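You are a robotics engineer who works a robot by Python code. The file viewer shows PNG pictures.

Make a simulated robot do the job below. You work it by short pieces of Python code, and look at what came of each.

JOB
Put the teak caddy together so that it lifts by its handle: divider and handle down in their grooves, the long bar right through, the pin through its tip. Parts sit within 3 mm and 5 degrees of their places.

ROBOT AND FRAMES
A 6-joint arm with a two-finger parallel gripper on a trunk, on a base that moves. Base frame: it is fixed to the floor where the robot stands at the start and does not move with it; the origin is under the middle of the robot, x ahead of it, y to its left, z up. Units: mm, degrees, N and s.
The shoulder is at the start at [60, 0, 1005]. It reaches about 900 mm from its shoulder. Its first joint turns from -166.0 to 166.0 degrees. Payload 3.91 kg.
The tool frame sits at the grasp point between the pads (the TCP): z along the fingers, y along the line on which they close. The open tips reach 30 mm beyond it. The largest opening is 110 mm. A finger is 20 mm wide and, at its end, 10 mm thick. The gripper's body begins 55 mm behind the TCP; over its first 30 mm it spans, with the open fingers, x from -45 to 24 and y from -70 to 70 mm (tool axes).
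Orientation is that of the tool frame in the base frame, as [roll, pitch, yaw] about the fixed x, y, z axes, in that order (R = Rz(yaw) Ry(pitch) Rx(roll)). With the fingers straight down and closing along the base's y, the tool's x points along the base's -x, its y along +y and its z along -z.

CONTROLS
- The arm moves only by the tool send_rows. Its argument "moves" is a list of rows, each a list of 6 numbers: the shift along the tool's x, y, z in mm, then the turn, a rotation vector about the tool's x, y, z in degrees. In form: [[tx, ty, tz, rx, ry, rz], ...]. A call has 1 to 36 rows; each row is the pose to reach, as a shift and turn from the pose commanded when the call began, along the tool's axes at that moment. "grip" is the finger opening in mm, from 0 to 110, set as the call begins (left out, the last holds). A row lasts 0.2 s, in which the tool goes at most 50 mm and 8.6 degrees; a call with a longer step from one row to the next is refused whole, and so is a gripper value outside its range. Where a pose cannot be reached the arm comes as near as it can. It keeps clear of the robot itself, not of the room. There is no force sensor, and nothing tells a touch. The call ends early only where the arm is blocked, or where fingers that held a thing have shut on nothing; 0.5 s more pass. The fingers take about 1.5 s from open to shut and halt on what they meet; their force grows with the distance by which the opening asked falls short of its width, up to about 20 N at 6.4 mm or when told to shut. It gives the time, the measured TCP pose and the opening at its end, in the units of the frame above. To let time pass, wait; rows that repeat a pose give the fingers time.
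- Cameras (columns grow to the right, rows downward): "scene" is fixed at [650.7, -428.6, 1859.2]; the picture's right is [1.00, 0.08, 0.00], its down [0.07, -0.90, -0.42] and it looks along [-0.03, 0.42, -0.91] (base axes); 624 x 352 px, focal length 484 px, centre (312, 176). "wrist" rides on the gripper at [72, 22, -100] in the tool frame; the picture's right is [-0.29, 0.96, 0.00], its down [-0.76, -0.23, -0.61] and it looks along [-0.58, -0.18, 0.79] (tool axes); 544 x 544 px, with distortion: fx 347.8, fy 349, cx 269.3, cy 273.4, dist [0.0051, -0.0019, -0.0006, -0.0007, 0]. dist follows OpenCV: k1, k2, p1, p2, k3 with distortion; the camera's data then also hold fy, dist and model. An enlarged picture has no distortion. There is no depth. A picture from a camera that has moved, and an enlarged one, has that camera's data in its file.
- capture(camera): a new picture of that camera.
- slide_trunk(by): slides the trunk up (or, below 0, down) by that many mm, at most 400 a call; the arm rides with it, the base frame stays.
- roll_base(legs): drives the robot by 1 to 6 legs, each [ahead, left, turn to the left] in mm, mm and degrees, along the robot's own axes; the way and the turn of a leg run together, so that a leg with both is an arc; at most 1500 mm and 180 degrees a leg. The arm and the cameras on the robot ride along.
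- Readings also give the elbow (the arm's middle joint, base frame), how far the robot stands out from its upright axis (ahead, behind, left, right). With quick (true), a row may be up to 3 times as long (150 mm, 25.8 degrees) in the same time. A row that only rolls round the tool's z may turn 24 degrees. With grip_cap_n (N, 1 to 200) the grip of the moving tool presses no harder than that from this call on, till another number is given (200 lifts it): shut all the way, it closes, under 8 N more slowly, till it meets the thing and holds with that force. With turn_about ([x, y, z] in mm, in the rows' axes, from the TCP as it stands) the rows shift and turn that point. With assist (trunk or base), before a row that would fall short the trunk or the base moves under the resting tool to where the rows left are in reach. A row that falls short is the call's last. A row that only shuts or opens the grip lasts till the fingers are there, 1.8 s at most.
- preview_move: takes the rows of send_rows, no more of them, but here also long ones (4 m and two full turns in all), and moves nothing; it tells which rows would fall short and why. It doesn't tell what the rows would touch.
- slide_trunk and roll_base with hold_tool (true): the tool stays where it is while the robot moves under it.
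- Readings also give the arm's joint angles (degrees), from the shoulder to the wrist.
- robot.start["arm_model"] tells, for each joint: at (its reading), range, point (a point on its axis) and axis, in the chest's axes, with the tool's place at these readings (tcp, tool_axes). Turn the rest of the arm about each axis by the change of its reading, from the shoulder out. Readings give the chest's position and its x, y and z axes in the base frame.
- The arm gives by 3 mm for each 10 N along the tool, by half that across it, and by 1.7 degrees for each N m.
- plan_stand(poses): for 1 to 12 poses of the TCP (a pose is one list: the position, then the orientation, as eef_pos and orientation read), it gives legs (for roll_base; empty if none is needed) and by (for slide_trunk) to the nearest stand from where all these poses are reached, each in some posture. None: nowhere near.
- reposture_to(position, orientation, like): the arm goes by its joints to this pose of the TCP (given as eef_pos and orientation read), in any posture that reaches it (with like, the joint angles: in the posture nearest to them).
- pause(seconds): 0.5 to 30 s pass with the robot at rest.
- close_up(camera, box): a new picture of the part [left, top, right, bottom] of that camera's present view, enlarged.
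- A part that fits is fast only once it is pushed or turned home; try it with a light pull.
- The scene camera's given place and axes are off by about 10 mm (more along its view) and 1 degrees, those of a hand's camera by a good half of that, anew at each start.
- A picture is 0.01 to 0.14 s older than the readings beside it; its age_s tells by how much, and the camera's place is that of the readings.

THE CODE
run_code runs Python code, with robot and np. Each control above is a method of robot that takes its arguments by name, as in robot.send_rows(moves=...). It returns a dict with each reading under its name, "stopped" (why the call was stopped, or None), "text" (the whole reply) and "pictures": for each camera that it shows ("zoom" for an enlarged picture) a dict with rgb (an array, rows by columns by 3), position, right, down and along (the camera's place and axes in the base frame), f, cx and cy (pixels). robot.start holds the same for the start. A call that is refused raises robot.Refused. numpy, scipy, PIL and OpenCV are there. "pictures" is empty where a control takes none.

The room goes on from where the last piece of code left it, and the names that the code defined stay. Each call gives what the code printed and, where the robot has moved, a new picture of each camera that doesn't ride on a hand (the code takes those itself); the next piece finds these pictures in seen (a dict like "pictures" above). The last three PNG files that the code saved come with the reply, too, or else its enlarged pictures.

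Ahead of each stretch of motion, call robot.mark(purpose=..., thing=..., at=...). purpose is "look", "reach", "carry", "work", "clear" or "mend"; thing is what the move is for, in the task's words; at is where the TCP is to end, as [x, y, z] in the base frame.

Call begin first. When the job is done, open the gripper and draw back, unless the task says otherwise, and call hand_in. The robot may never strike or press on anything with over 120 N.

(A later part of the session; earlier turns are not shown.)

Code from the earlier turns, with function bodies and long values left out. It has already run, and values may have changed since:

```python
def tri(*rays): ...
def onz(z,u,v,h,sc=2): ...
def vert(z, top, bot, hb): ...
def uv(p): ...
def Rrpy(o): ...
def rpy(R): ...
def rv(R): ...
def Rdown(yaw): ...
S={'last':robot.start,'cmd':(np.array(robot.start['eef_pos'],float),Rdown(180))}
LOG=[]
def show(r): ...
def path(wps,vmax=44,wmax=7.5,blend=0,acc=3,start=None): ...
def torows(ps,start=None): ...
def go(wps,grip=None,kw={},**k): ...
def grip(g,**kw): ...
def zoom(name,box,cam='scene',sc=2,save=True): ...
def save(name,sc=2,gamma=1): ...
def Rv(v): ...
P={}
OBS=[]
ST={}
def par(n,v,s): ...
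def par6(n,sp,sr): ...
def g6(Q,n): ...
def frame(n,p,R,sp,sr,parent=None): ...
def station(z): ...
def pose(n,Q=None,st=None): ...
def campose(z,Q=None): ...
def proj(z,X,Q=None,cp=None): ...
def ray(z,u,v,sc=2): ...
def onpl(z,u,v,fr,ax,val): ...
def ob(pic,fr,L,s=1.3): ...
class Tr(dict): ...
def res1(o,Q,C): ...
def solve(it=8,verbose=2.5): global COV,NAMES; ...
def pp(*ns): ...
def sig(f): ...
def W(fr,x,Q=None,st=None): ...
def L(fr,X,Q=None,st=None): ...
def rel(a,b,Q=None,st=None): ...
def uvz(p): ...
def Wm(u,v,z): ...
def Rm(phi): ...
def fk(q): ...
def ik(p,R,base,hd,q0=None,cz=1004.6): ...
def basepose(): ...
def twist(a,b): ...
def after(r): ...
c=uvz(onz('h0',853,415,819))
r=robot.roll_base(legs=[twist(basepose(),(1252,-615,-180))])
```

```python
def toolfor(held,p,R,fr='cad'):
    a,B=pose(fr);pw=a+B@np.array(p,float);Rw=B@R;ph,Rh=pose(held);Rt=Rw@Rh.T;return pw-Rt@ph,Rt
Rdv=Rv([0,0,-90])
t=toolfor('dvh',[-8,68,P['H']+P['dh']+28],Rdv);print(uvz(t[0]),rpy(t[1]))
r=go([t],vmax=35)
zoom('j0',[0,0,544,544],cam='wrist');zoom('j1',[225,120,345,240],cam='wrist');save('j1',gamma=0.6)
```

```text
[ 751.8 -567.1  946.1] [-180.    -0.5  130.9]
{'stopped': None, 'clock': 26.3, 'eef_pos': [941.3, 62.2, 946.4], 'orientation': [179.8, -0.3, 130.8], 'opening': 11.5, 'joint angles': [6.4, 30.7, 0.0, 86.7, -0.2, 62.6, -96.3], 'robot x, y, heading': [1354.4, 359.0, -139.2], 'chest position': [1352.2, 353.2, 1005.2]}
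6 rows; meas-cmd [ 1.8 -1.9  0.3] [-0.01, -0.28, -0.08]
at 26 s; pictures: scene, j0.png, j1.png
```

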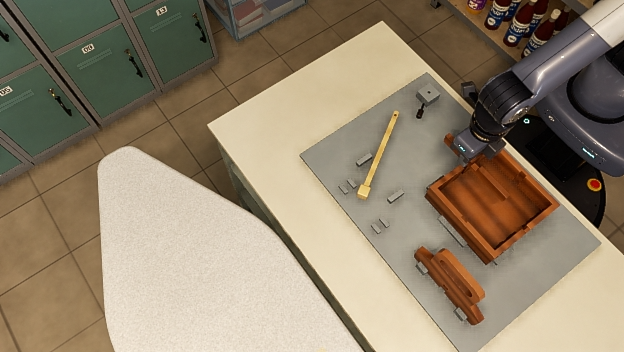

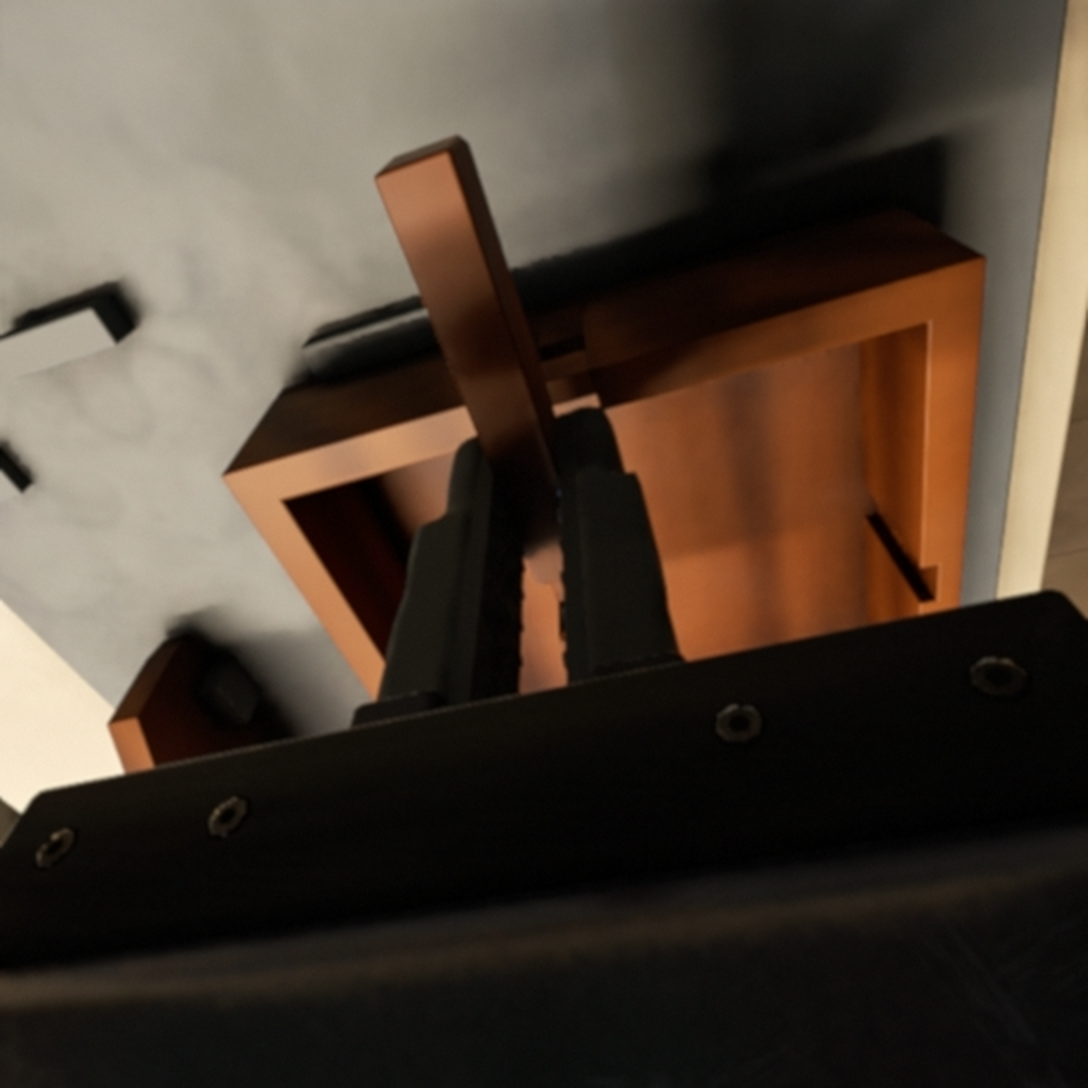

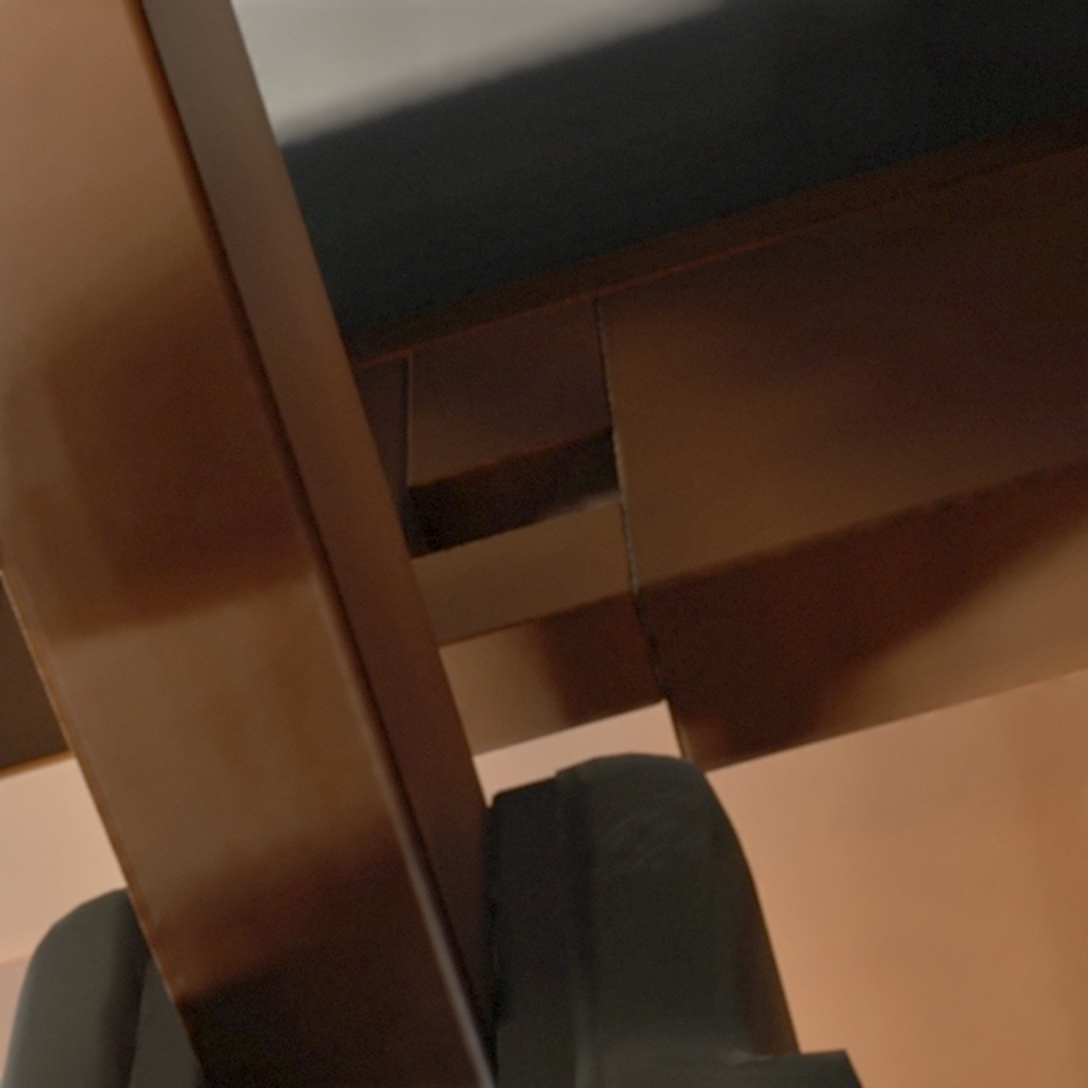

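```python
par('h0',31,10);par('h1',42,10)
ob('j1','cad',[(407,487,'-g1,Lb,h0'),(613,429,'g1,Lb,h0'),(621,501,'g1,Lb,h1'),(636,592,'g1,Lb,H'),(597,296,'g1,Lb,F'),(409,352,'-g1,Lb,F'),(665,700,'g1,Gb,H'),(1080,671,'g1,Ib,H,Ia,Ib,H'),(420,557,'g1,Lb,h1,-g1,Lb,h1')],3)
ob('j0','cad',[(985,256,'La,Lb,H'),(929,322,'Ia,Ib,H'),(222,474,'-La,Lb,H'),(283,499,'-Ia,Ib,H'),(937,566,'Ga,g2,H'),(935,599,'Ga,-g2,H'),(866,517,'Ia,-g2,F')],1.3)
ob('j0','mat',[(91,306,'r1,qv1,rh'),(117,343,'r1,qv0,rh')],1.3)
solve();pp('h0','h1','H','F','M','g1','st8')
def sync():
    k='st%d'%len(LOG);p,R=pose(k);print('fit-cmd',p-S['cmd'][0],np.round(rv(R@S['cmd'][1].T),2).tolist());S['cmd']=(p,R)
sync()
t=toolfor('dvh',[0,0,P['H']+P['dh']+6],Rdv)
r=go([toolfor('dvh',[0,8,P['H']+P['dh']+18],Rdv),t],vmax=25,blend=1,acc=2)
zoom('k0',[0,0,544,544],cam='wrist');zoom('k1',[150,0,310,160],cam='wrist');save('k1',gamma=0.7);zoom('ks',[480,192,584,251]);
```

```text
rms 0.96 n 187
  out c1 cad [631. 428.] -Ia,g2,H [ 2.  -2.6]
  out d3 mat [556. 190.] a0,av1,ah [3.  4.2]
h0 31.07(0.52); h1 42.34(0.50); H 55.12(0.34); F 7.83(0.42); M 831.14(0.72); g1 6.53(0.05); st8_p0 0.71(0.31); st8_r0 0.14(0.09); st8_p1 0.25(0.32); st8_r1 -0.06(0.10); st8_p2 0.50(0.32); st8_r2 -0.03(0.07)
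fit-cmd [ 1.5 -1.2 -0.2] [-0.15, -0.21, -0.05]
{'stopped': None, 'clock': 27.7, 'eef_pos': [989.4, 18.2, 923.9], 'orientation': [-180.0, -0.6, 131.1], 'opening': 11.5, 'joint angles': [-2.3, 31.3, 0.0, 90.2, -0.6, 58.3, -87.6], 'robot x, y, heading': [1354.4, 358.9, -139.2], 'chest position': [1352.4, 353.1, 1005.2]}
5 rows; meas-cmd [-0.7  1.  -0.8] [0.02, 0.06, 0.2]
at 28 s; pictures: scene, k0.png, k1.png, ks.png
```

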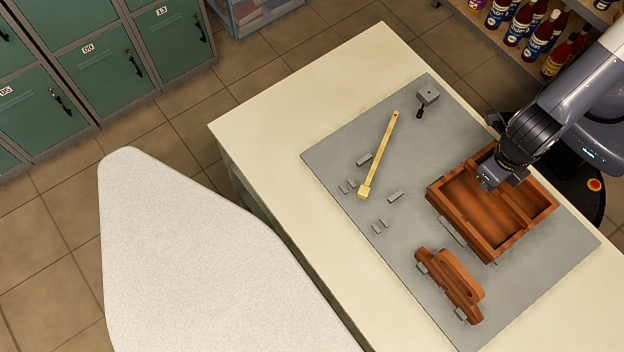

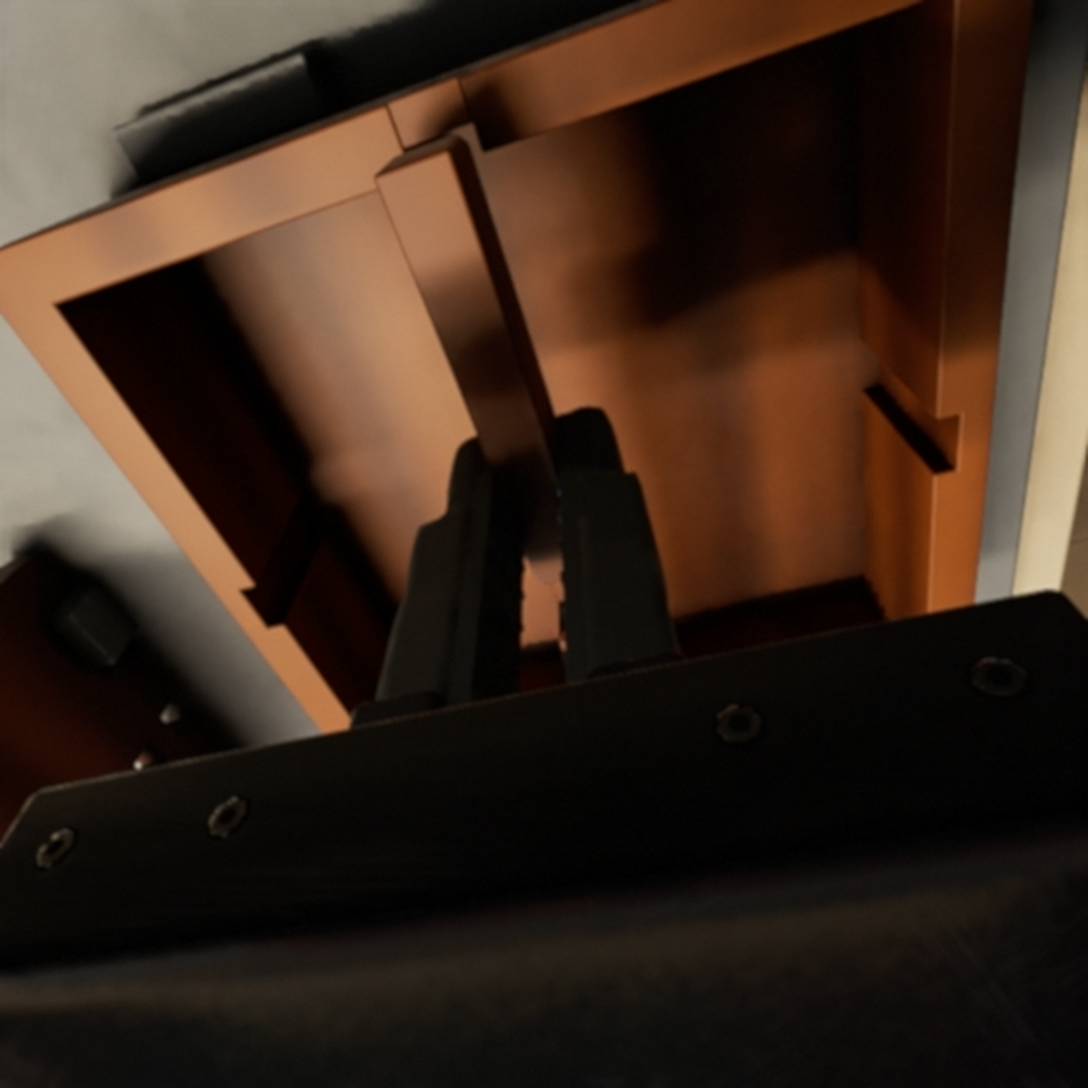

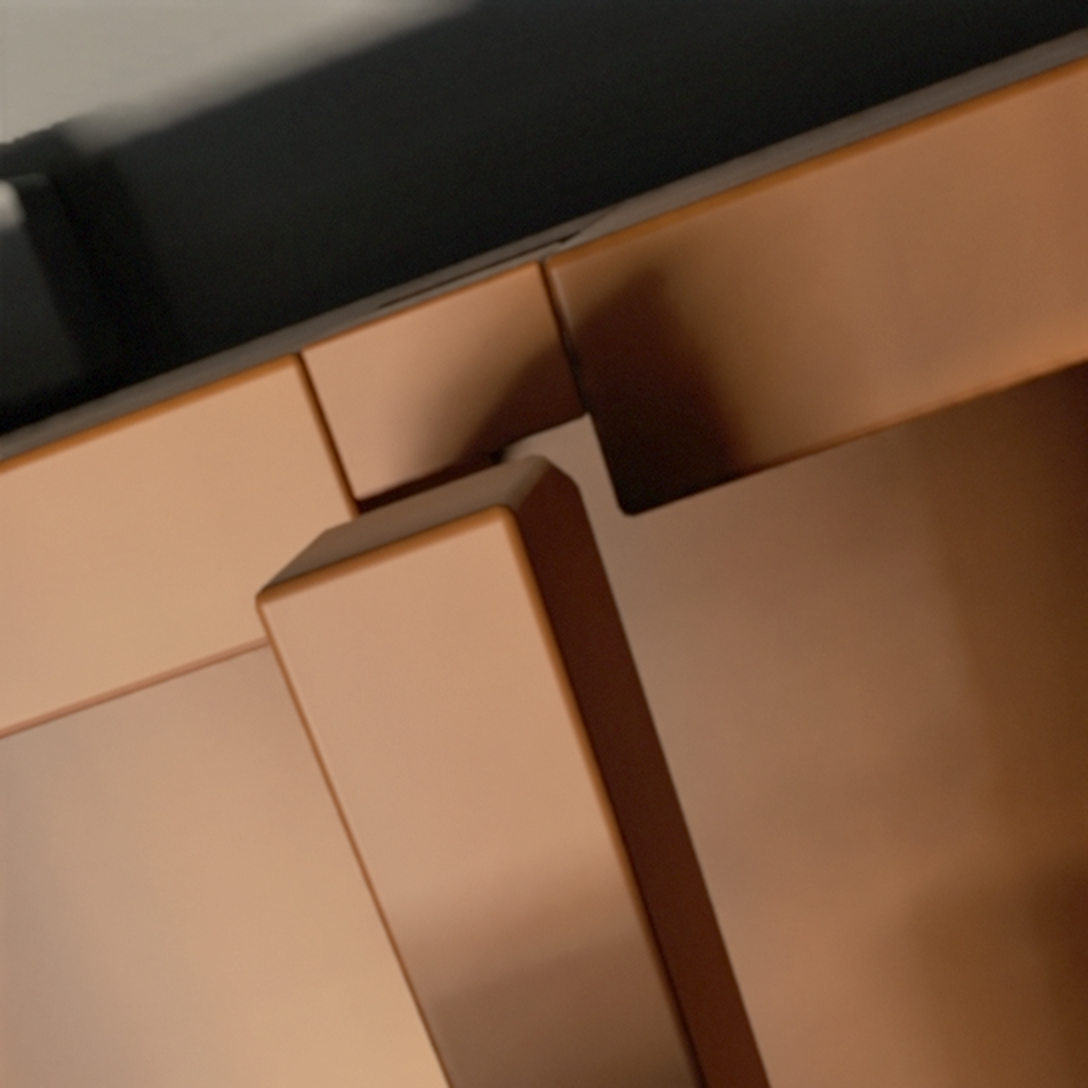

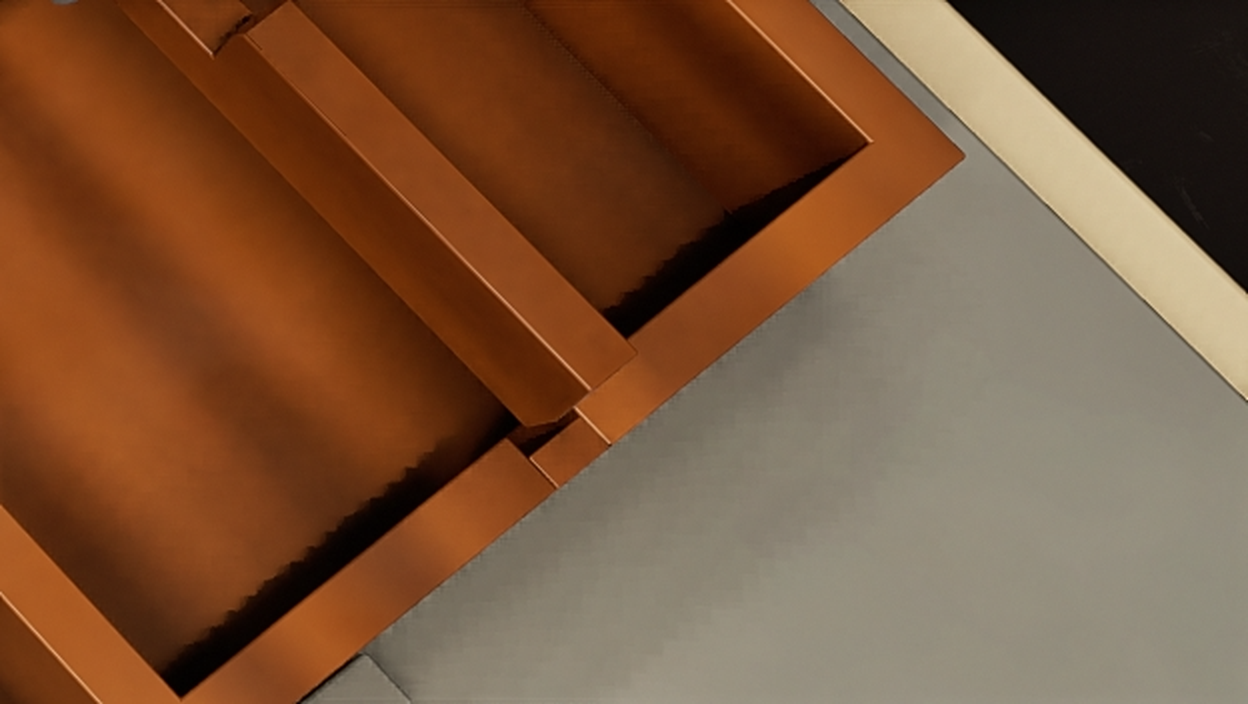

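```python
ob('k1','cad',[(298,349,'-g1,Lb,H'),(541,258,'g1,Lb,H'),(357,503,'-g1,Gb,H'),(590,412,'g1,Gb,H'),(625,519,'g1,Ib,H'),(5,737,'-g1,Ib,H,-Ia,Ib,H'),(1080,364,'g1,Ib,H,Ia,Ib,H')],2.5)
ob('k1','dvh',[(253,596,'-dl,-dw,0'),(511,499,'-dl,dw,0'),(766,1080,'-dl,dw,-dh,dl,dw,-dh')],3)
ob('k0','cad',[(54,303,'-Ia,Ib,H'),(241,591,'-Ga,g2,H'),(269,628,'-Ga,-g2,H'),(959,415,'Ga,g2,H'),(955,470,'Ga,-g2,H'),(934,474,'Ia,-g2,H'),(863,390,'Ia,-g2,F'),(863,576,'Ia,-Ib,F')],1.3)
ob('ks','dvh',[(590,391,'dl,-dw,0'),(638,352,'dl,dw,0'),(213,55,'n2,-dw,-nd'),(524,427,'-dl,-dw,-dh,dl,-dw,-dh')])
ob('ks','cad',[(508,438,'-g1,-Ib,H'),(611,444,'g1,-Lb,H'),(558,488,'-g1,-Lb,H'),(529,458,'-g1,-Gb,H'),(966,156,'La,-Lb,H'),(872,142,'Ia,-Ib,H'),(181,698,'-Ia,-Ib,H')])
solve();pp('dvh','g1','dw','Gb','dl','M','F','H','h0','h1');k=len(LOG)
print(sig(lambda Q:rel('cad','dvh',Q,k)))
for s_ in(-1,1):print(sig(lambda Q:L('cad',W('dvh',[s_*Q['dl'],0,-Q['dh']],Q,k),Q)))
```

```text
rms 1.14 n 216
  out c1 cad [631. 428.] -Ia,g2,H [ 2.2 -2.5]
  out d3 mat [556. 190.] a0,av1,ah [3.  4.2]
  out k0 cad [863. 576.] Ia,-Ib,F [ 3.4 10. ]
dvh_p0 -0.22(0.24); dvh_r0 -0.13(0.20); dvh_p1 -0.01(0.11); dvh_r1 -0.55(0.13); dvh_p2 0.54(0.64); dvh_r2 -0.05(0.07); g1 6.53(0.04); dw 5.75(0.03); Gb 90.04(0.09); dl 89.05(0.08); M 831.00(0.70); F 7.84(0.40); H 55.10(0.33); h0 31.24(0.51); h1 42.51(0.49)
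([-0.12, 1.09, 83.67, -0.2, -0.03, -89.9], [0.11, 0.08, 0.43, 0.22, 0.15, 0.07])
([-0.35, 90.13, 60.47], [0.11, 0.11, 0.54])
([-0.04, -87.97, 60.57], [0.21, 0.13, 0.53])
at 28 s; pictures: none, as the robot has not moved
```

```python
OBS[:]=[o for o in OBS if not(o['pic']=='k0' and o['e']=='Ia,-Ib,F')]
solve(verbose=9);sync()
r=go([toolfor('dvh',[0,0,P['H']+P['dh']+3],Rdv),toolfor('dvh',[0,0,P['H']+P['dh']-12],Rdv)],vmax=5,acc=2)
zoom('l1',[150,0,310,160],cam='wrist');save('l1',gamma=0.7);zoom('ls',[480,192,584,251]);zoom('l0',[0,0,544,544],cam='wrist',save=False);
```

```text
rms 1.0 n 215
fit-cmd [-0.7  0.8 -0.6] [-0.05, 0.11, 0.14]
{'stopped': None, 'clock': 29.3, 'eef_pos': [991.3, 17.3, 907.0], 'orientation': [179.8, -1.0, 130.9], 'opening': 11.5, 'joint angles': [-2.6, 33.1, 0.0, 91.1, -1.1, 56.1, -86.9], 'robot x, y, heading': [1354.4, 358.9, -139.2], 'chest position': [1352.3, 353.1, 1005.2]}
6 rows; meas-cmd [1.2 0.1 0.3] [0.39, 0.25, -0.03]
at 29 s; pictures: scene, l1.png, ls.png
```

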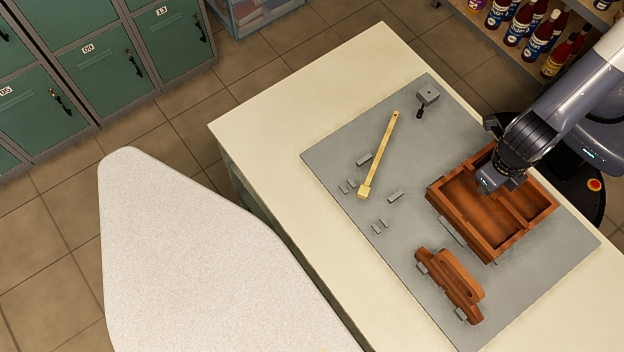

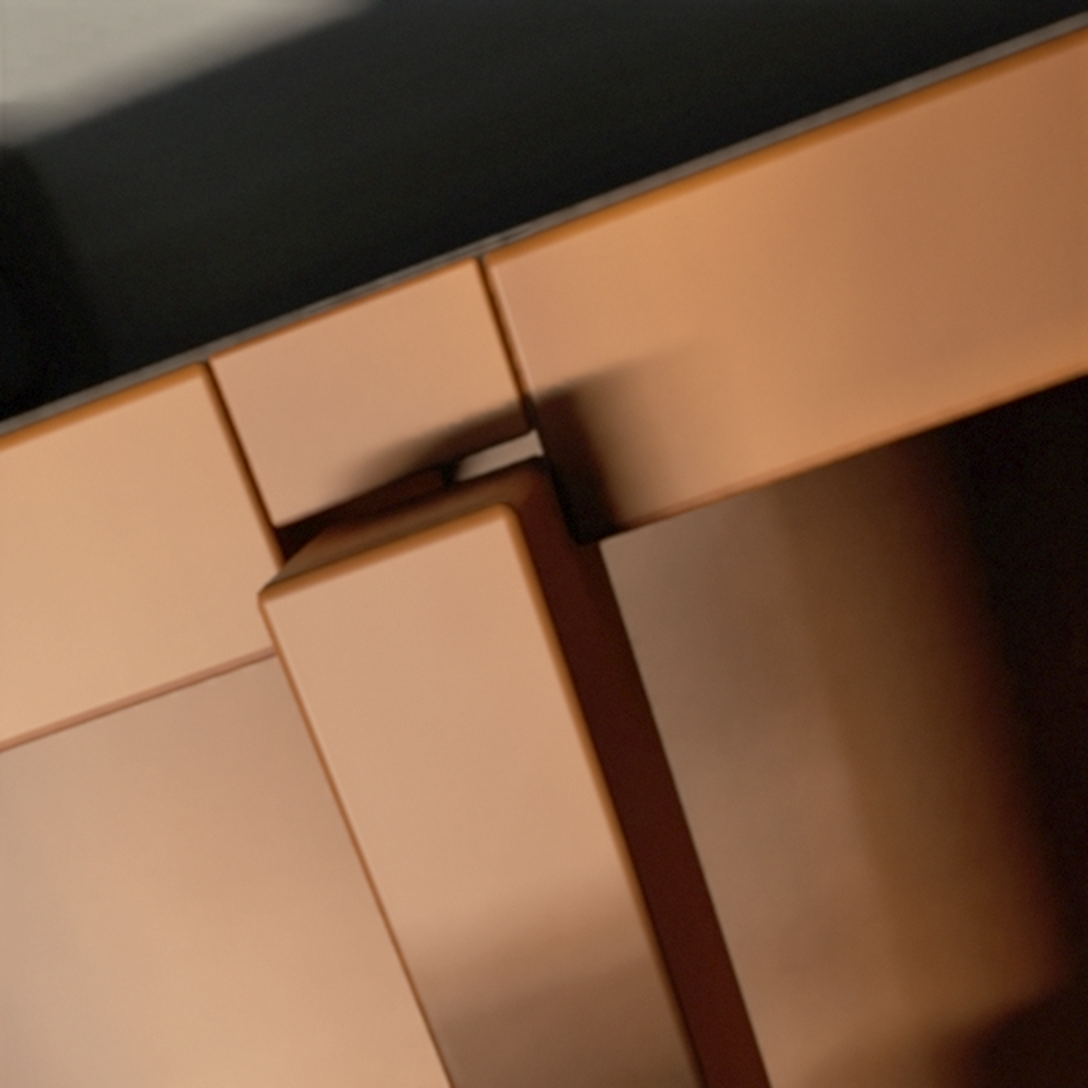

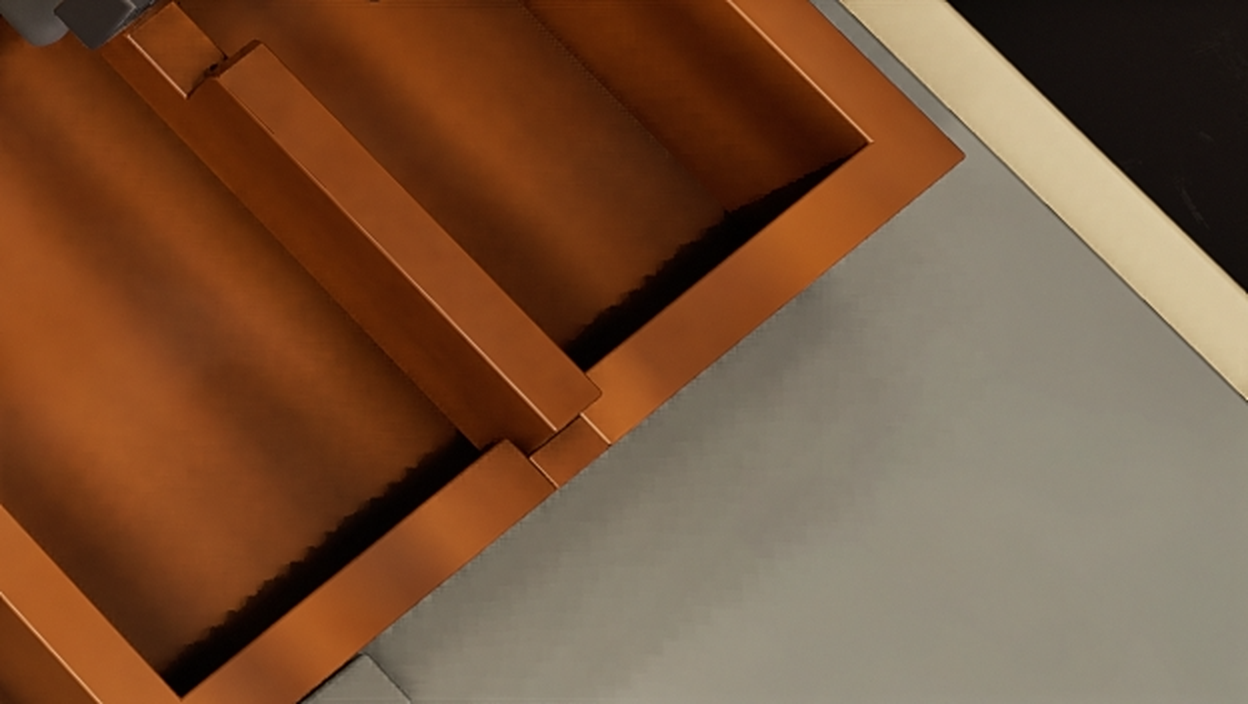

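```python
t=toolfor('dvh',[0,0.2,P['F']+P['dh']-1.2],Rdv)
robot.mark(purpose='work',thing='divider',at=t[0].round(1).tolist())
r=go([t],vmax=10,acc=2)
zoom('m0',[0,0,544,544],cam='wrist');save('m0',gamma=0.7);zoom('m1',[150,0,310,160],cam='wrist');save('m1',gamma=0.7);zoom('ms',[480,192,584,251]);
```

```text
{'stopped': None, 'clock': 30.6, 'eef_pos': [990.9, 17.3, 872.3], 'orientation': [179.8, -1.0, 130.9], 'opening': 11.5, 'joint angles': [-2.5, 36.9, 0.0, 92.5, -1.1, 50.8, -86.9], 'robot x, y, heading': [1354.4, 358.9, -139.2], 'chest position': [1352.4, 353.1, 1005.3]}
6 rows; meas-cmd [ 0.9 -0.1  1.9] [0.39, 0.25, -0.03]
at 31 s; pictures: scene, m0.png, m1.png, ms.png
```

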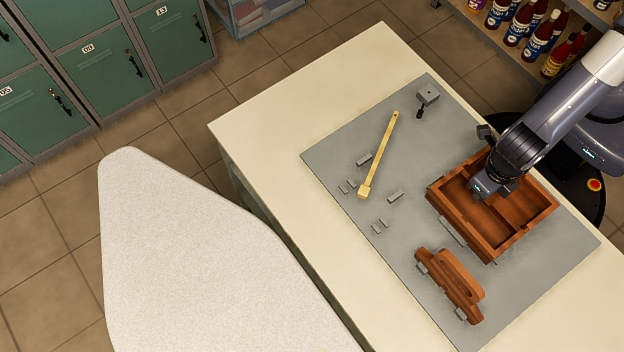

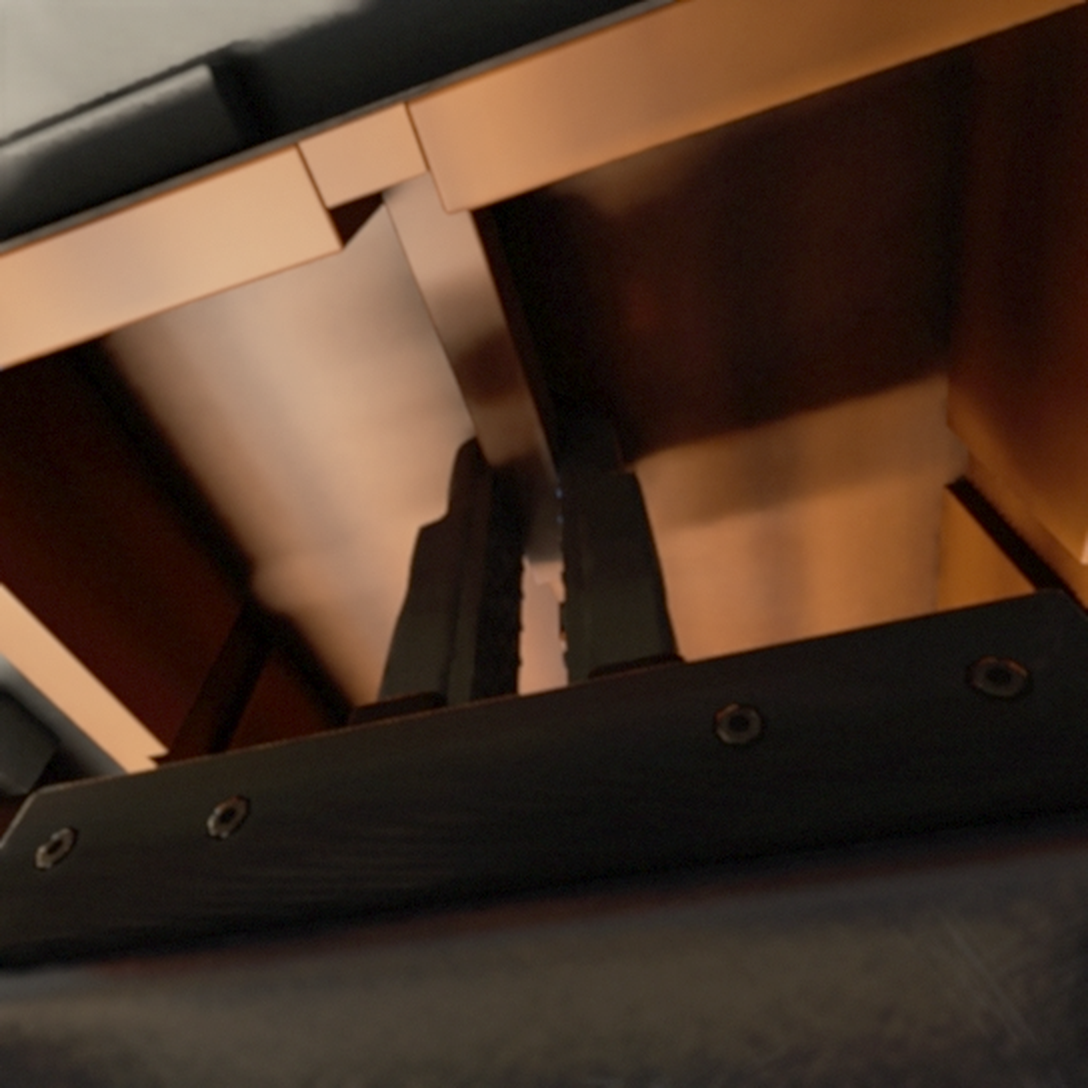

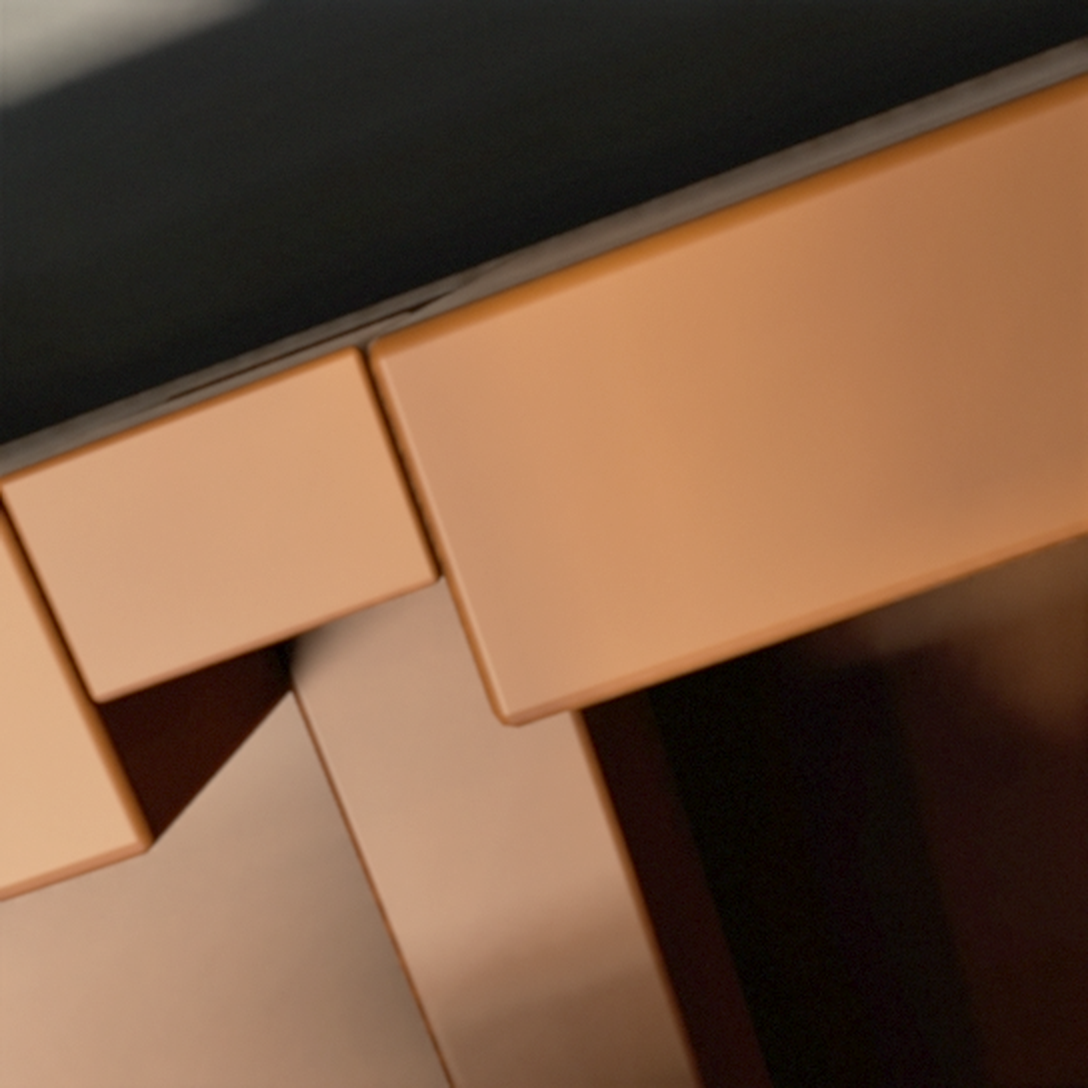

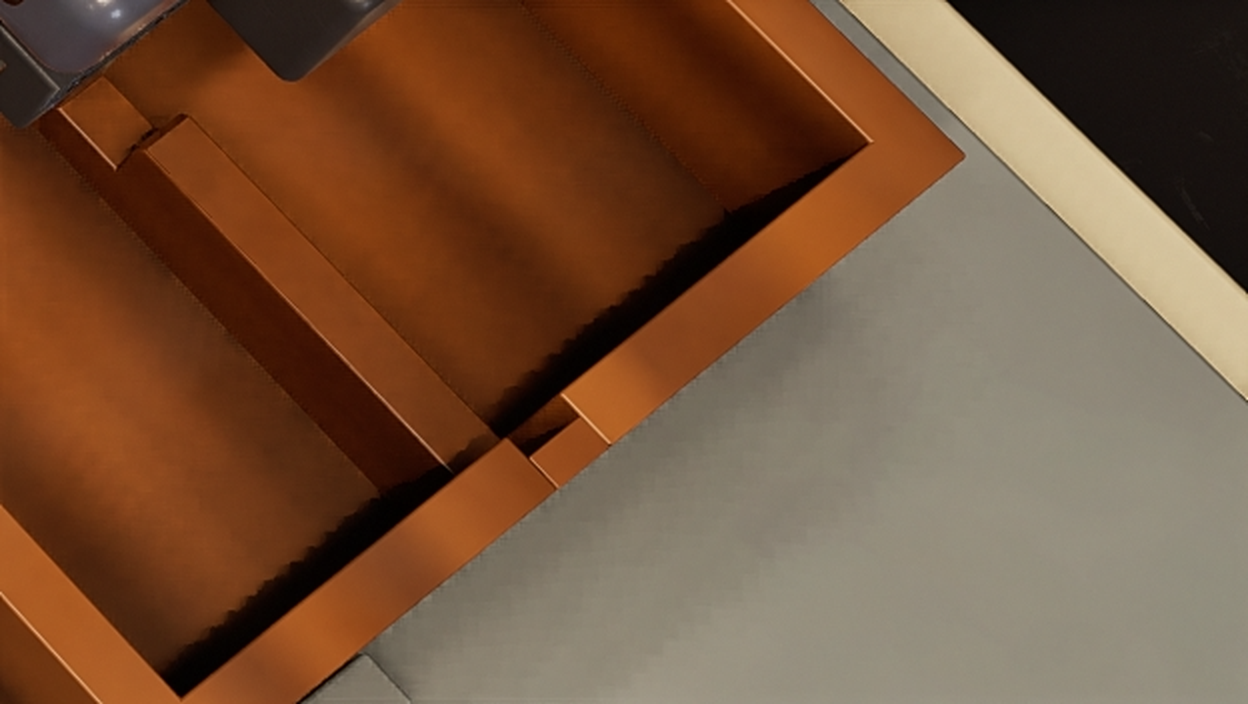

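```python
ob('m1','cad',[(364,340,'g1,Lb,H'),(96,706,'-g1,Gb,H'),(442,579,'g1,Gb,H'),(506,730,'g1,Ib,H'),(155,850,'-g1,Ib,H'),(1080,533,'g1,Ib,H,Ia,Ib,H')],3)
ob('m0','cad',[(298,142,'-g1,Lb,H'),(147,758,'-Ga,g2,H'),(945,487,'Ia,-g2,F'),(3,370,'-g1,Ib,H,-Ia,Ib,H'),(3,585,'-Ia,Ib,H,-Ia,0,H')],1.5)
ob('ms','dvh',[(116,170,'n2,-dw,-nd'),(59,108,'-n2,-dw,-nd'),(452,471,'-dl,-dw,0,dl,-dw,0'),(148,149,'n1,-dw,0')])
frame('hd',[561,-742.5,0],Rv([0,0,-90]),[10,10,0.05],[0.5,0.05,2],'mat')
for n,v in dict(hl=89,hw=6.8,hs=38,hs2=47,hx=53,hx2=47,ht1=82,ht2=88,ht=92,qx=6.5,q0=23,q1=34,hn=8).items():par(n,v,10)
ob('handle','hd',[(352,77,'-hl,-hw,hs'),(388,47,'-hl,hw,hs'),(453,157,'-hx,-hw,hs2'),(506,96,'-hx,-hw,ht1'),(545,64,'-hx,hw,ht1'),(536,99,'-hx2,-hw,ht2'),(577,69,'-hx2,hw,ht2'),(836,649,'hl,-hw,hs'),(876,614,'hl,hw,hs'),(764,524,'hx,-hw,hs2'),(837,480,'hx,-hw,ht1'),(880,445,'hx,hw,ht1'),(836,449,'hx2,-hw,ht2'),(878,413,'hx2,hw,ht2'),(543,355,'-qx,-hw,q0'),(555,345,'-qx,-hw,q1'),(590,385,'qx,-hw,q1'),(578,394,'qx,-hw,q0'),(522,368,'-hn,-hw,0'),(560,412,'hn,-hw,0'),(620,192,'-hx,-hw,ht,hx,-hw,ht'),(780,365,'-hx,-hw,ht,hx,-hw,ht')])
ob('i2','hd',[(481,973,'-hl,-hw,hs'),(542,961,'-hl,hw,hs')],2);ob('j0','hd',[(108,724,'-hl,-hw,hs'),(135,716,'-hl,hw,hs')])
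solve();k=len(LOG);print(sig(lambda Q:rel('cad','dvh',Q,k)));pp('F','dh','h0','h1','H','M');pp('hd');pp('hl','hw','hs','hs2','hx','hx2','ht1','ht2','ht','qx','q0','q1','hn','g2','Ga','n2')
for q in [(537,157),(524,178),(776,440),(765,446),(650,325),(680,285)]:print(onpl('handle',*q,'hd',1,-P['hw']))
```

```text
rms 1.07 n 256
  out c1 cad [631. 428.] -Ia,g2,H [ 2.5 -2.5]
  out d3 mat [556. 190.] a0,av1,ah [3.  4.2]
  out ms dvh [148. 149.] n1,-dw,0 [-3.7  0.8]
  out handle hd [780. 365.] -hx,-hw,ht,hx,-hw,ht [-5.1  0. ]
([0.06, 0.34, 30.94, -0.02, 0.32, -89.98], [0.12, 0.08, 0.4, 0.22, 0.15, 0.08])
F 8.06(0.38); dh 23.21(0.26); h0 31.25(0.50); h1 42.50(0.48); H 54.97(0.32); M 831.24(0.68)
hd_p0 -1.79(0.87); hd_r0 -0.43(0.29); hd_p1 -1.48(1.11); hd_r1 0.03(0.04); hd_p2 0.01(0.05); hd_r2 -0.06(0.11)
hl 88.96(0.15); hw 6.56(0.09); hs 46.63(0.41); hs2 64.48(0.96); hx 56.09(0.14); hx2 50.10(0.16); ht1 120.53(1.31); ht2 133.13(1.45); ht 137.04(1.63); qx 6.39(0.16); q0 20.58(0.86); q1 32.41(0.84); hn 7.21(0.23); g2 7.54(0.06); Ga 89.93(0.11); n2 7.36(0.08)
[-41.1  -6.6 109.8]
[-40.   -6.6  93.8]
[ 41.7  -6.6 107.2]
[41.5 -6.6 99.2]
[ 4.5 -6.6 93.6]
[  2.   -6.6 125.8]
at 31 s; pictures: none, as the robot has not moved
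```

```python
p0,R0=S['cmd'];p,R=pose('hd');Rt=Rdown(rpy(R)[2]+180);ph=p+R@[-12,0,185]
robot.mark(purpose='clear',thing='divider',at=(p0+[0,0,100]).round(1).tolist())
r=grip(45)
robot.mark(purpose='reach',thing='handle',at=(p+R@[-12,0,138]).round(1).tolist())
r=go([(p0+[0,0,95],R0),(Wm(655,-685,190),Rt),(ph,Rt)],blend=1.2)
zoom('n0',[0,0,544,544],cam='wrist');save('n0',gamma=0.8);zoom('n1',[130,0,330,200],cam='wrist');save('n1',gamma=0.7);zoom('n2',[180,150,380,350],cam='wrist');save('n2',gamma=0.7)
```

```text
{'stopped': None, 'clock': 31.4, 'eef_pos': [990.4, 17.8, 872.1], 'orientation': [179.8, -1.0, 130.9], 'opening': 45.5, 'joint angles': [-2.6, 37.1, 0.0, 92.3, -1.1, 50.8, -86.8], 'robot x, y, heading': [1354.4, 358.9, -139.2], 'chest position': [1352.3, 353.1, 1005.2]}
{'stopped': None, 'clock': 34.6, 'eef_pos': [901.1, -181.9, 1019.0], 'orientation': [179.6, -0.2, 131.0], 'opening': 45.5, 'joint angles': [-9.8, 61.2, 0.0, 20.7, -0.2, 98.3, -80.3], 'robot x, y, heading': [1354.4, 358.9, -139.2], 'chest position': [1353.7, 353.3, 1004.5]}
11 rows; meas-cmd [-0.2  1.3  2.8] [0.41, -0.17, 0.14]
at 35 s; pictures: scene, n0.png, n1.png, n2.png
```

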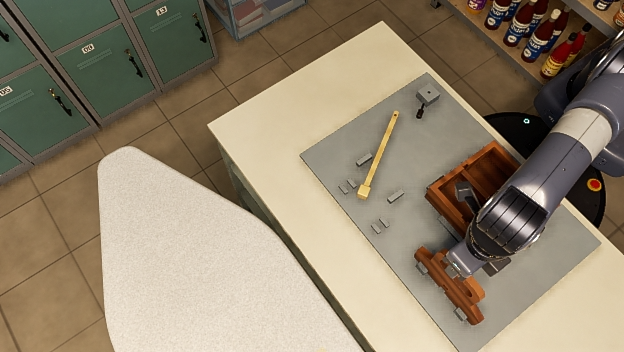

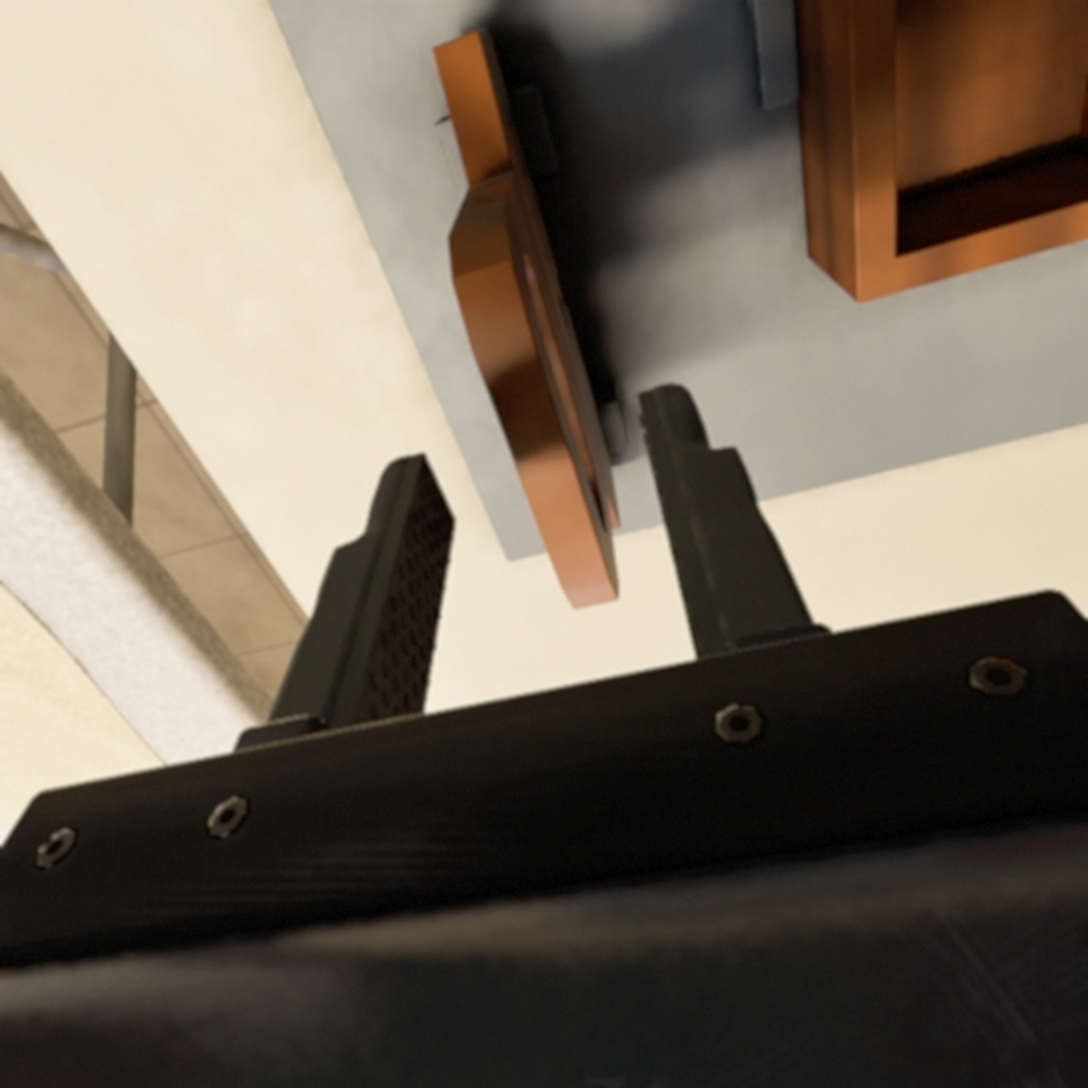

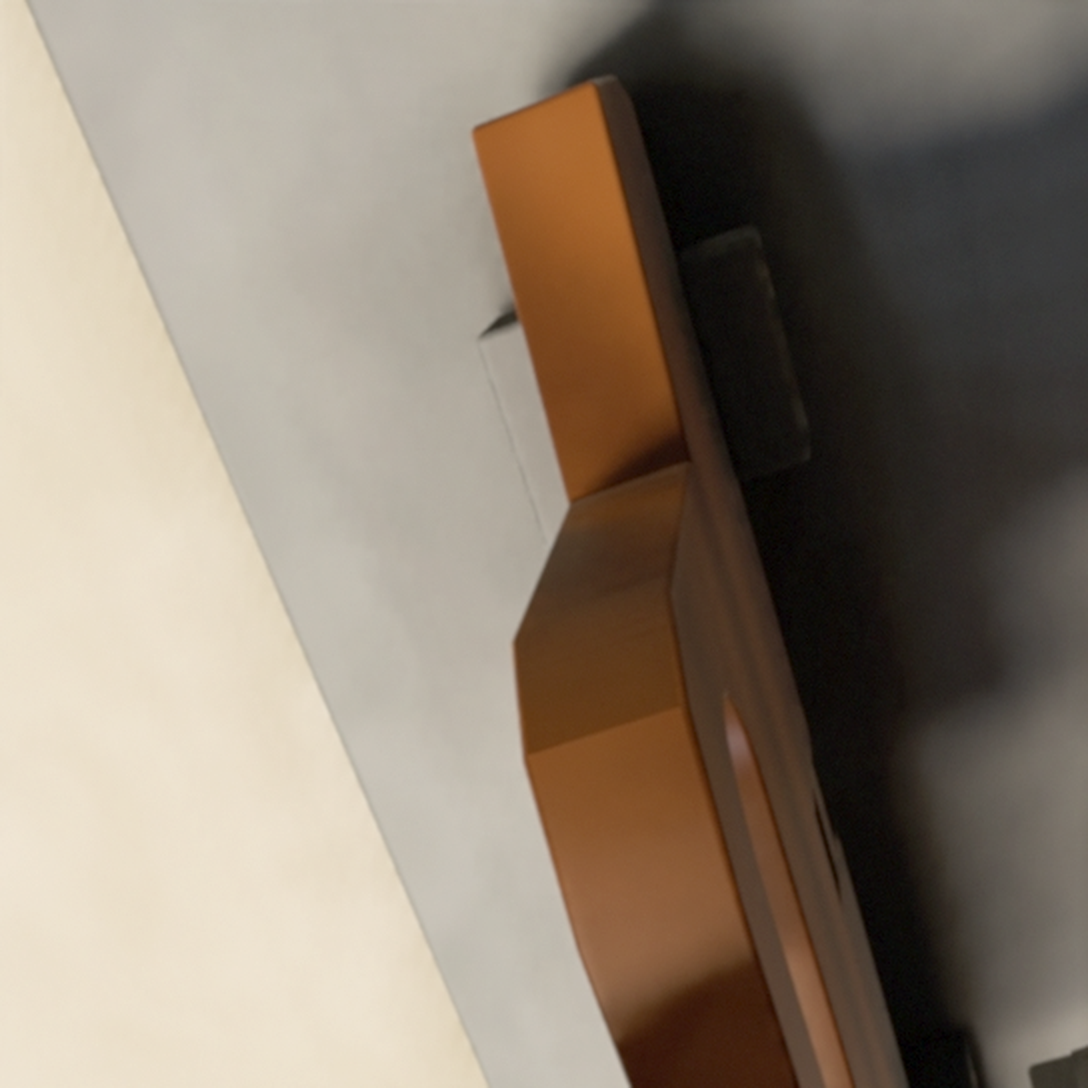

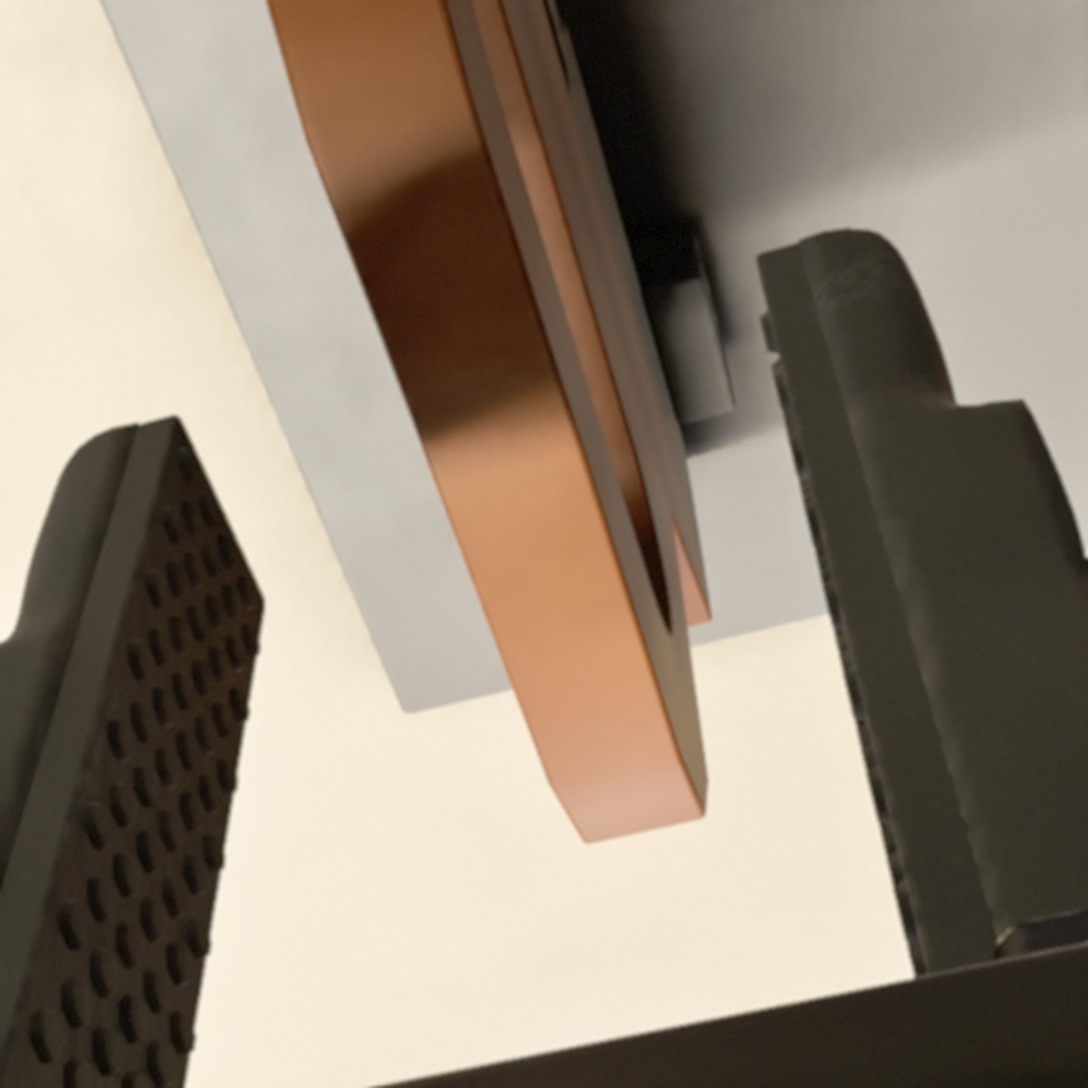

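```python
OBS[:]=[o for o in OBS if not(o['pic']=='handle' and o['uv'][0]==780) and not (o['pic']=='ms' and o['uv'][0]==148)]
ob('n1','hd',[(471,128,'-hl,-hw,hs'),(596,79,'-hl,hw,hs'),(570,503,'-hx,-hw,hs2'),(689,462,'-hx,hw,hs2'),(512,641,'-hx,-hw,ht1'),(669,591,'-hx,hw,ht1'),(523,756,'-hx2,-hw,ht2'),(688,706,'-hx2,hw,ht2'),(900,1080,'-hl,hw,0,hl,hw,0'),(626,1080,'-hx,-hw,ht,hx,-hw,ht')],2)
ob('n2','hd',[(585,843,'hx2,-hw,ht2'),(704,817,'hx2,hw,ht2'),(711,620,'hl,hw,hs'),(513,688,'-hx,-hw,ht,hx,-hw,ht')],2)
ob('n0','cad',[(860,303,'-La,-Lb,H'),(896,256,'-Ia,-Ib,H'),(807,254,'-La,-Lb,0'),(1085,240,'-La,-Lb,H,La,-Lb,H')])
solve();pp('hd');pp('hl','hw','hs','hs2','hx','hx2','ht1','ht2','ht','qx','q0','q1','hn','g2','Ga','n2');pp('he');sync()
```

```text
rms 1.05 n 272
  out c1 cad [631. 428.] -Ia,g2,H [ 2.6 -2.6]
  out d3 mat [556. 190.] a0,av1,ah [2.9 4.2]
hd_p0 -1.43(0.85); hd_r0 0.11(0.09); hd_p1 -1.51(1.10); hd_r1 0.01(0.04); hd_p2 0.01(0.05); hd_r2 -0.15(0.10)
hl 89.01(0.12); hw 6.72(0.05); hs 47.17(0.38); hs2 66.49(0.65); hx 55.87(0.10); hx2 49.98(0.11); ht1 123.39(0.56); ht2 135.58(0.45); ht 140.83(0.69); qx 6.38(0.16); q0 21.32(0.86); q1 33.49(0.83); hn 7.21(0.23); g2 7.55(0.06); Ga 89.91(0.11); n2 7.35(0.08)
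he_p0 0.13(0.18); he_r0 -0.31(0.07); he_p1 -1.69(0.36); he_r1 -0.45(0.06); he_p2 -3.00(0.59); he_r2 0.00(0.06)
fit-cmd [-0.3  1.3  1.8] [0.38, -0.12, 0.09]
at 35 s; pictures: none, as the robot has not moved
```

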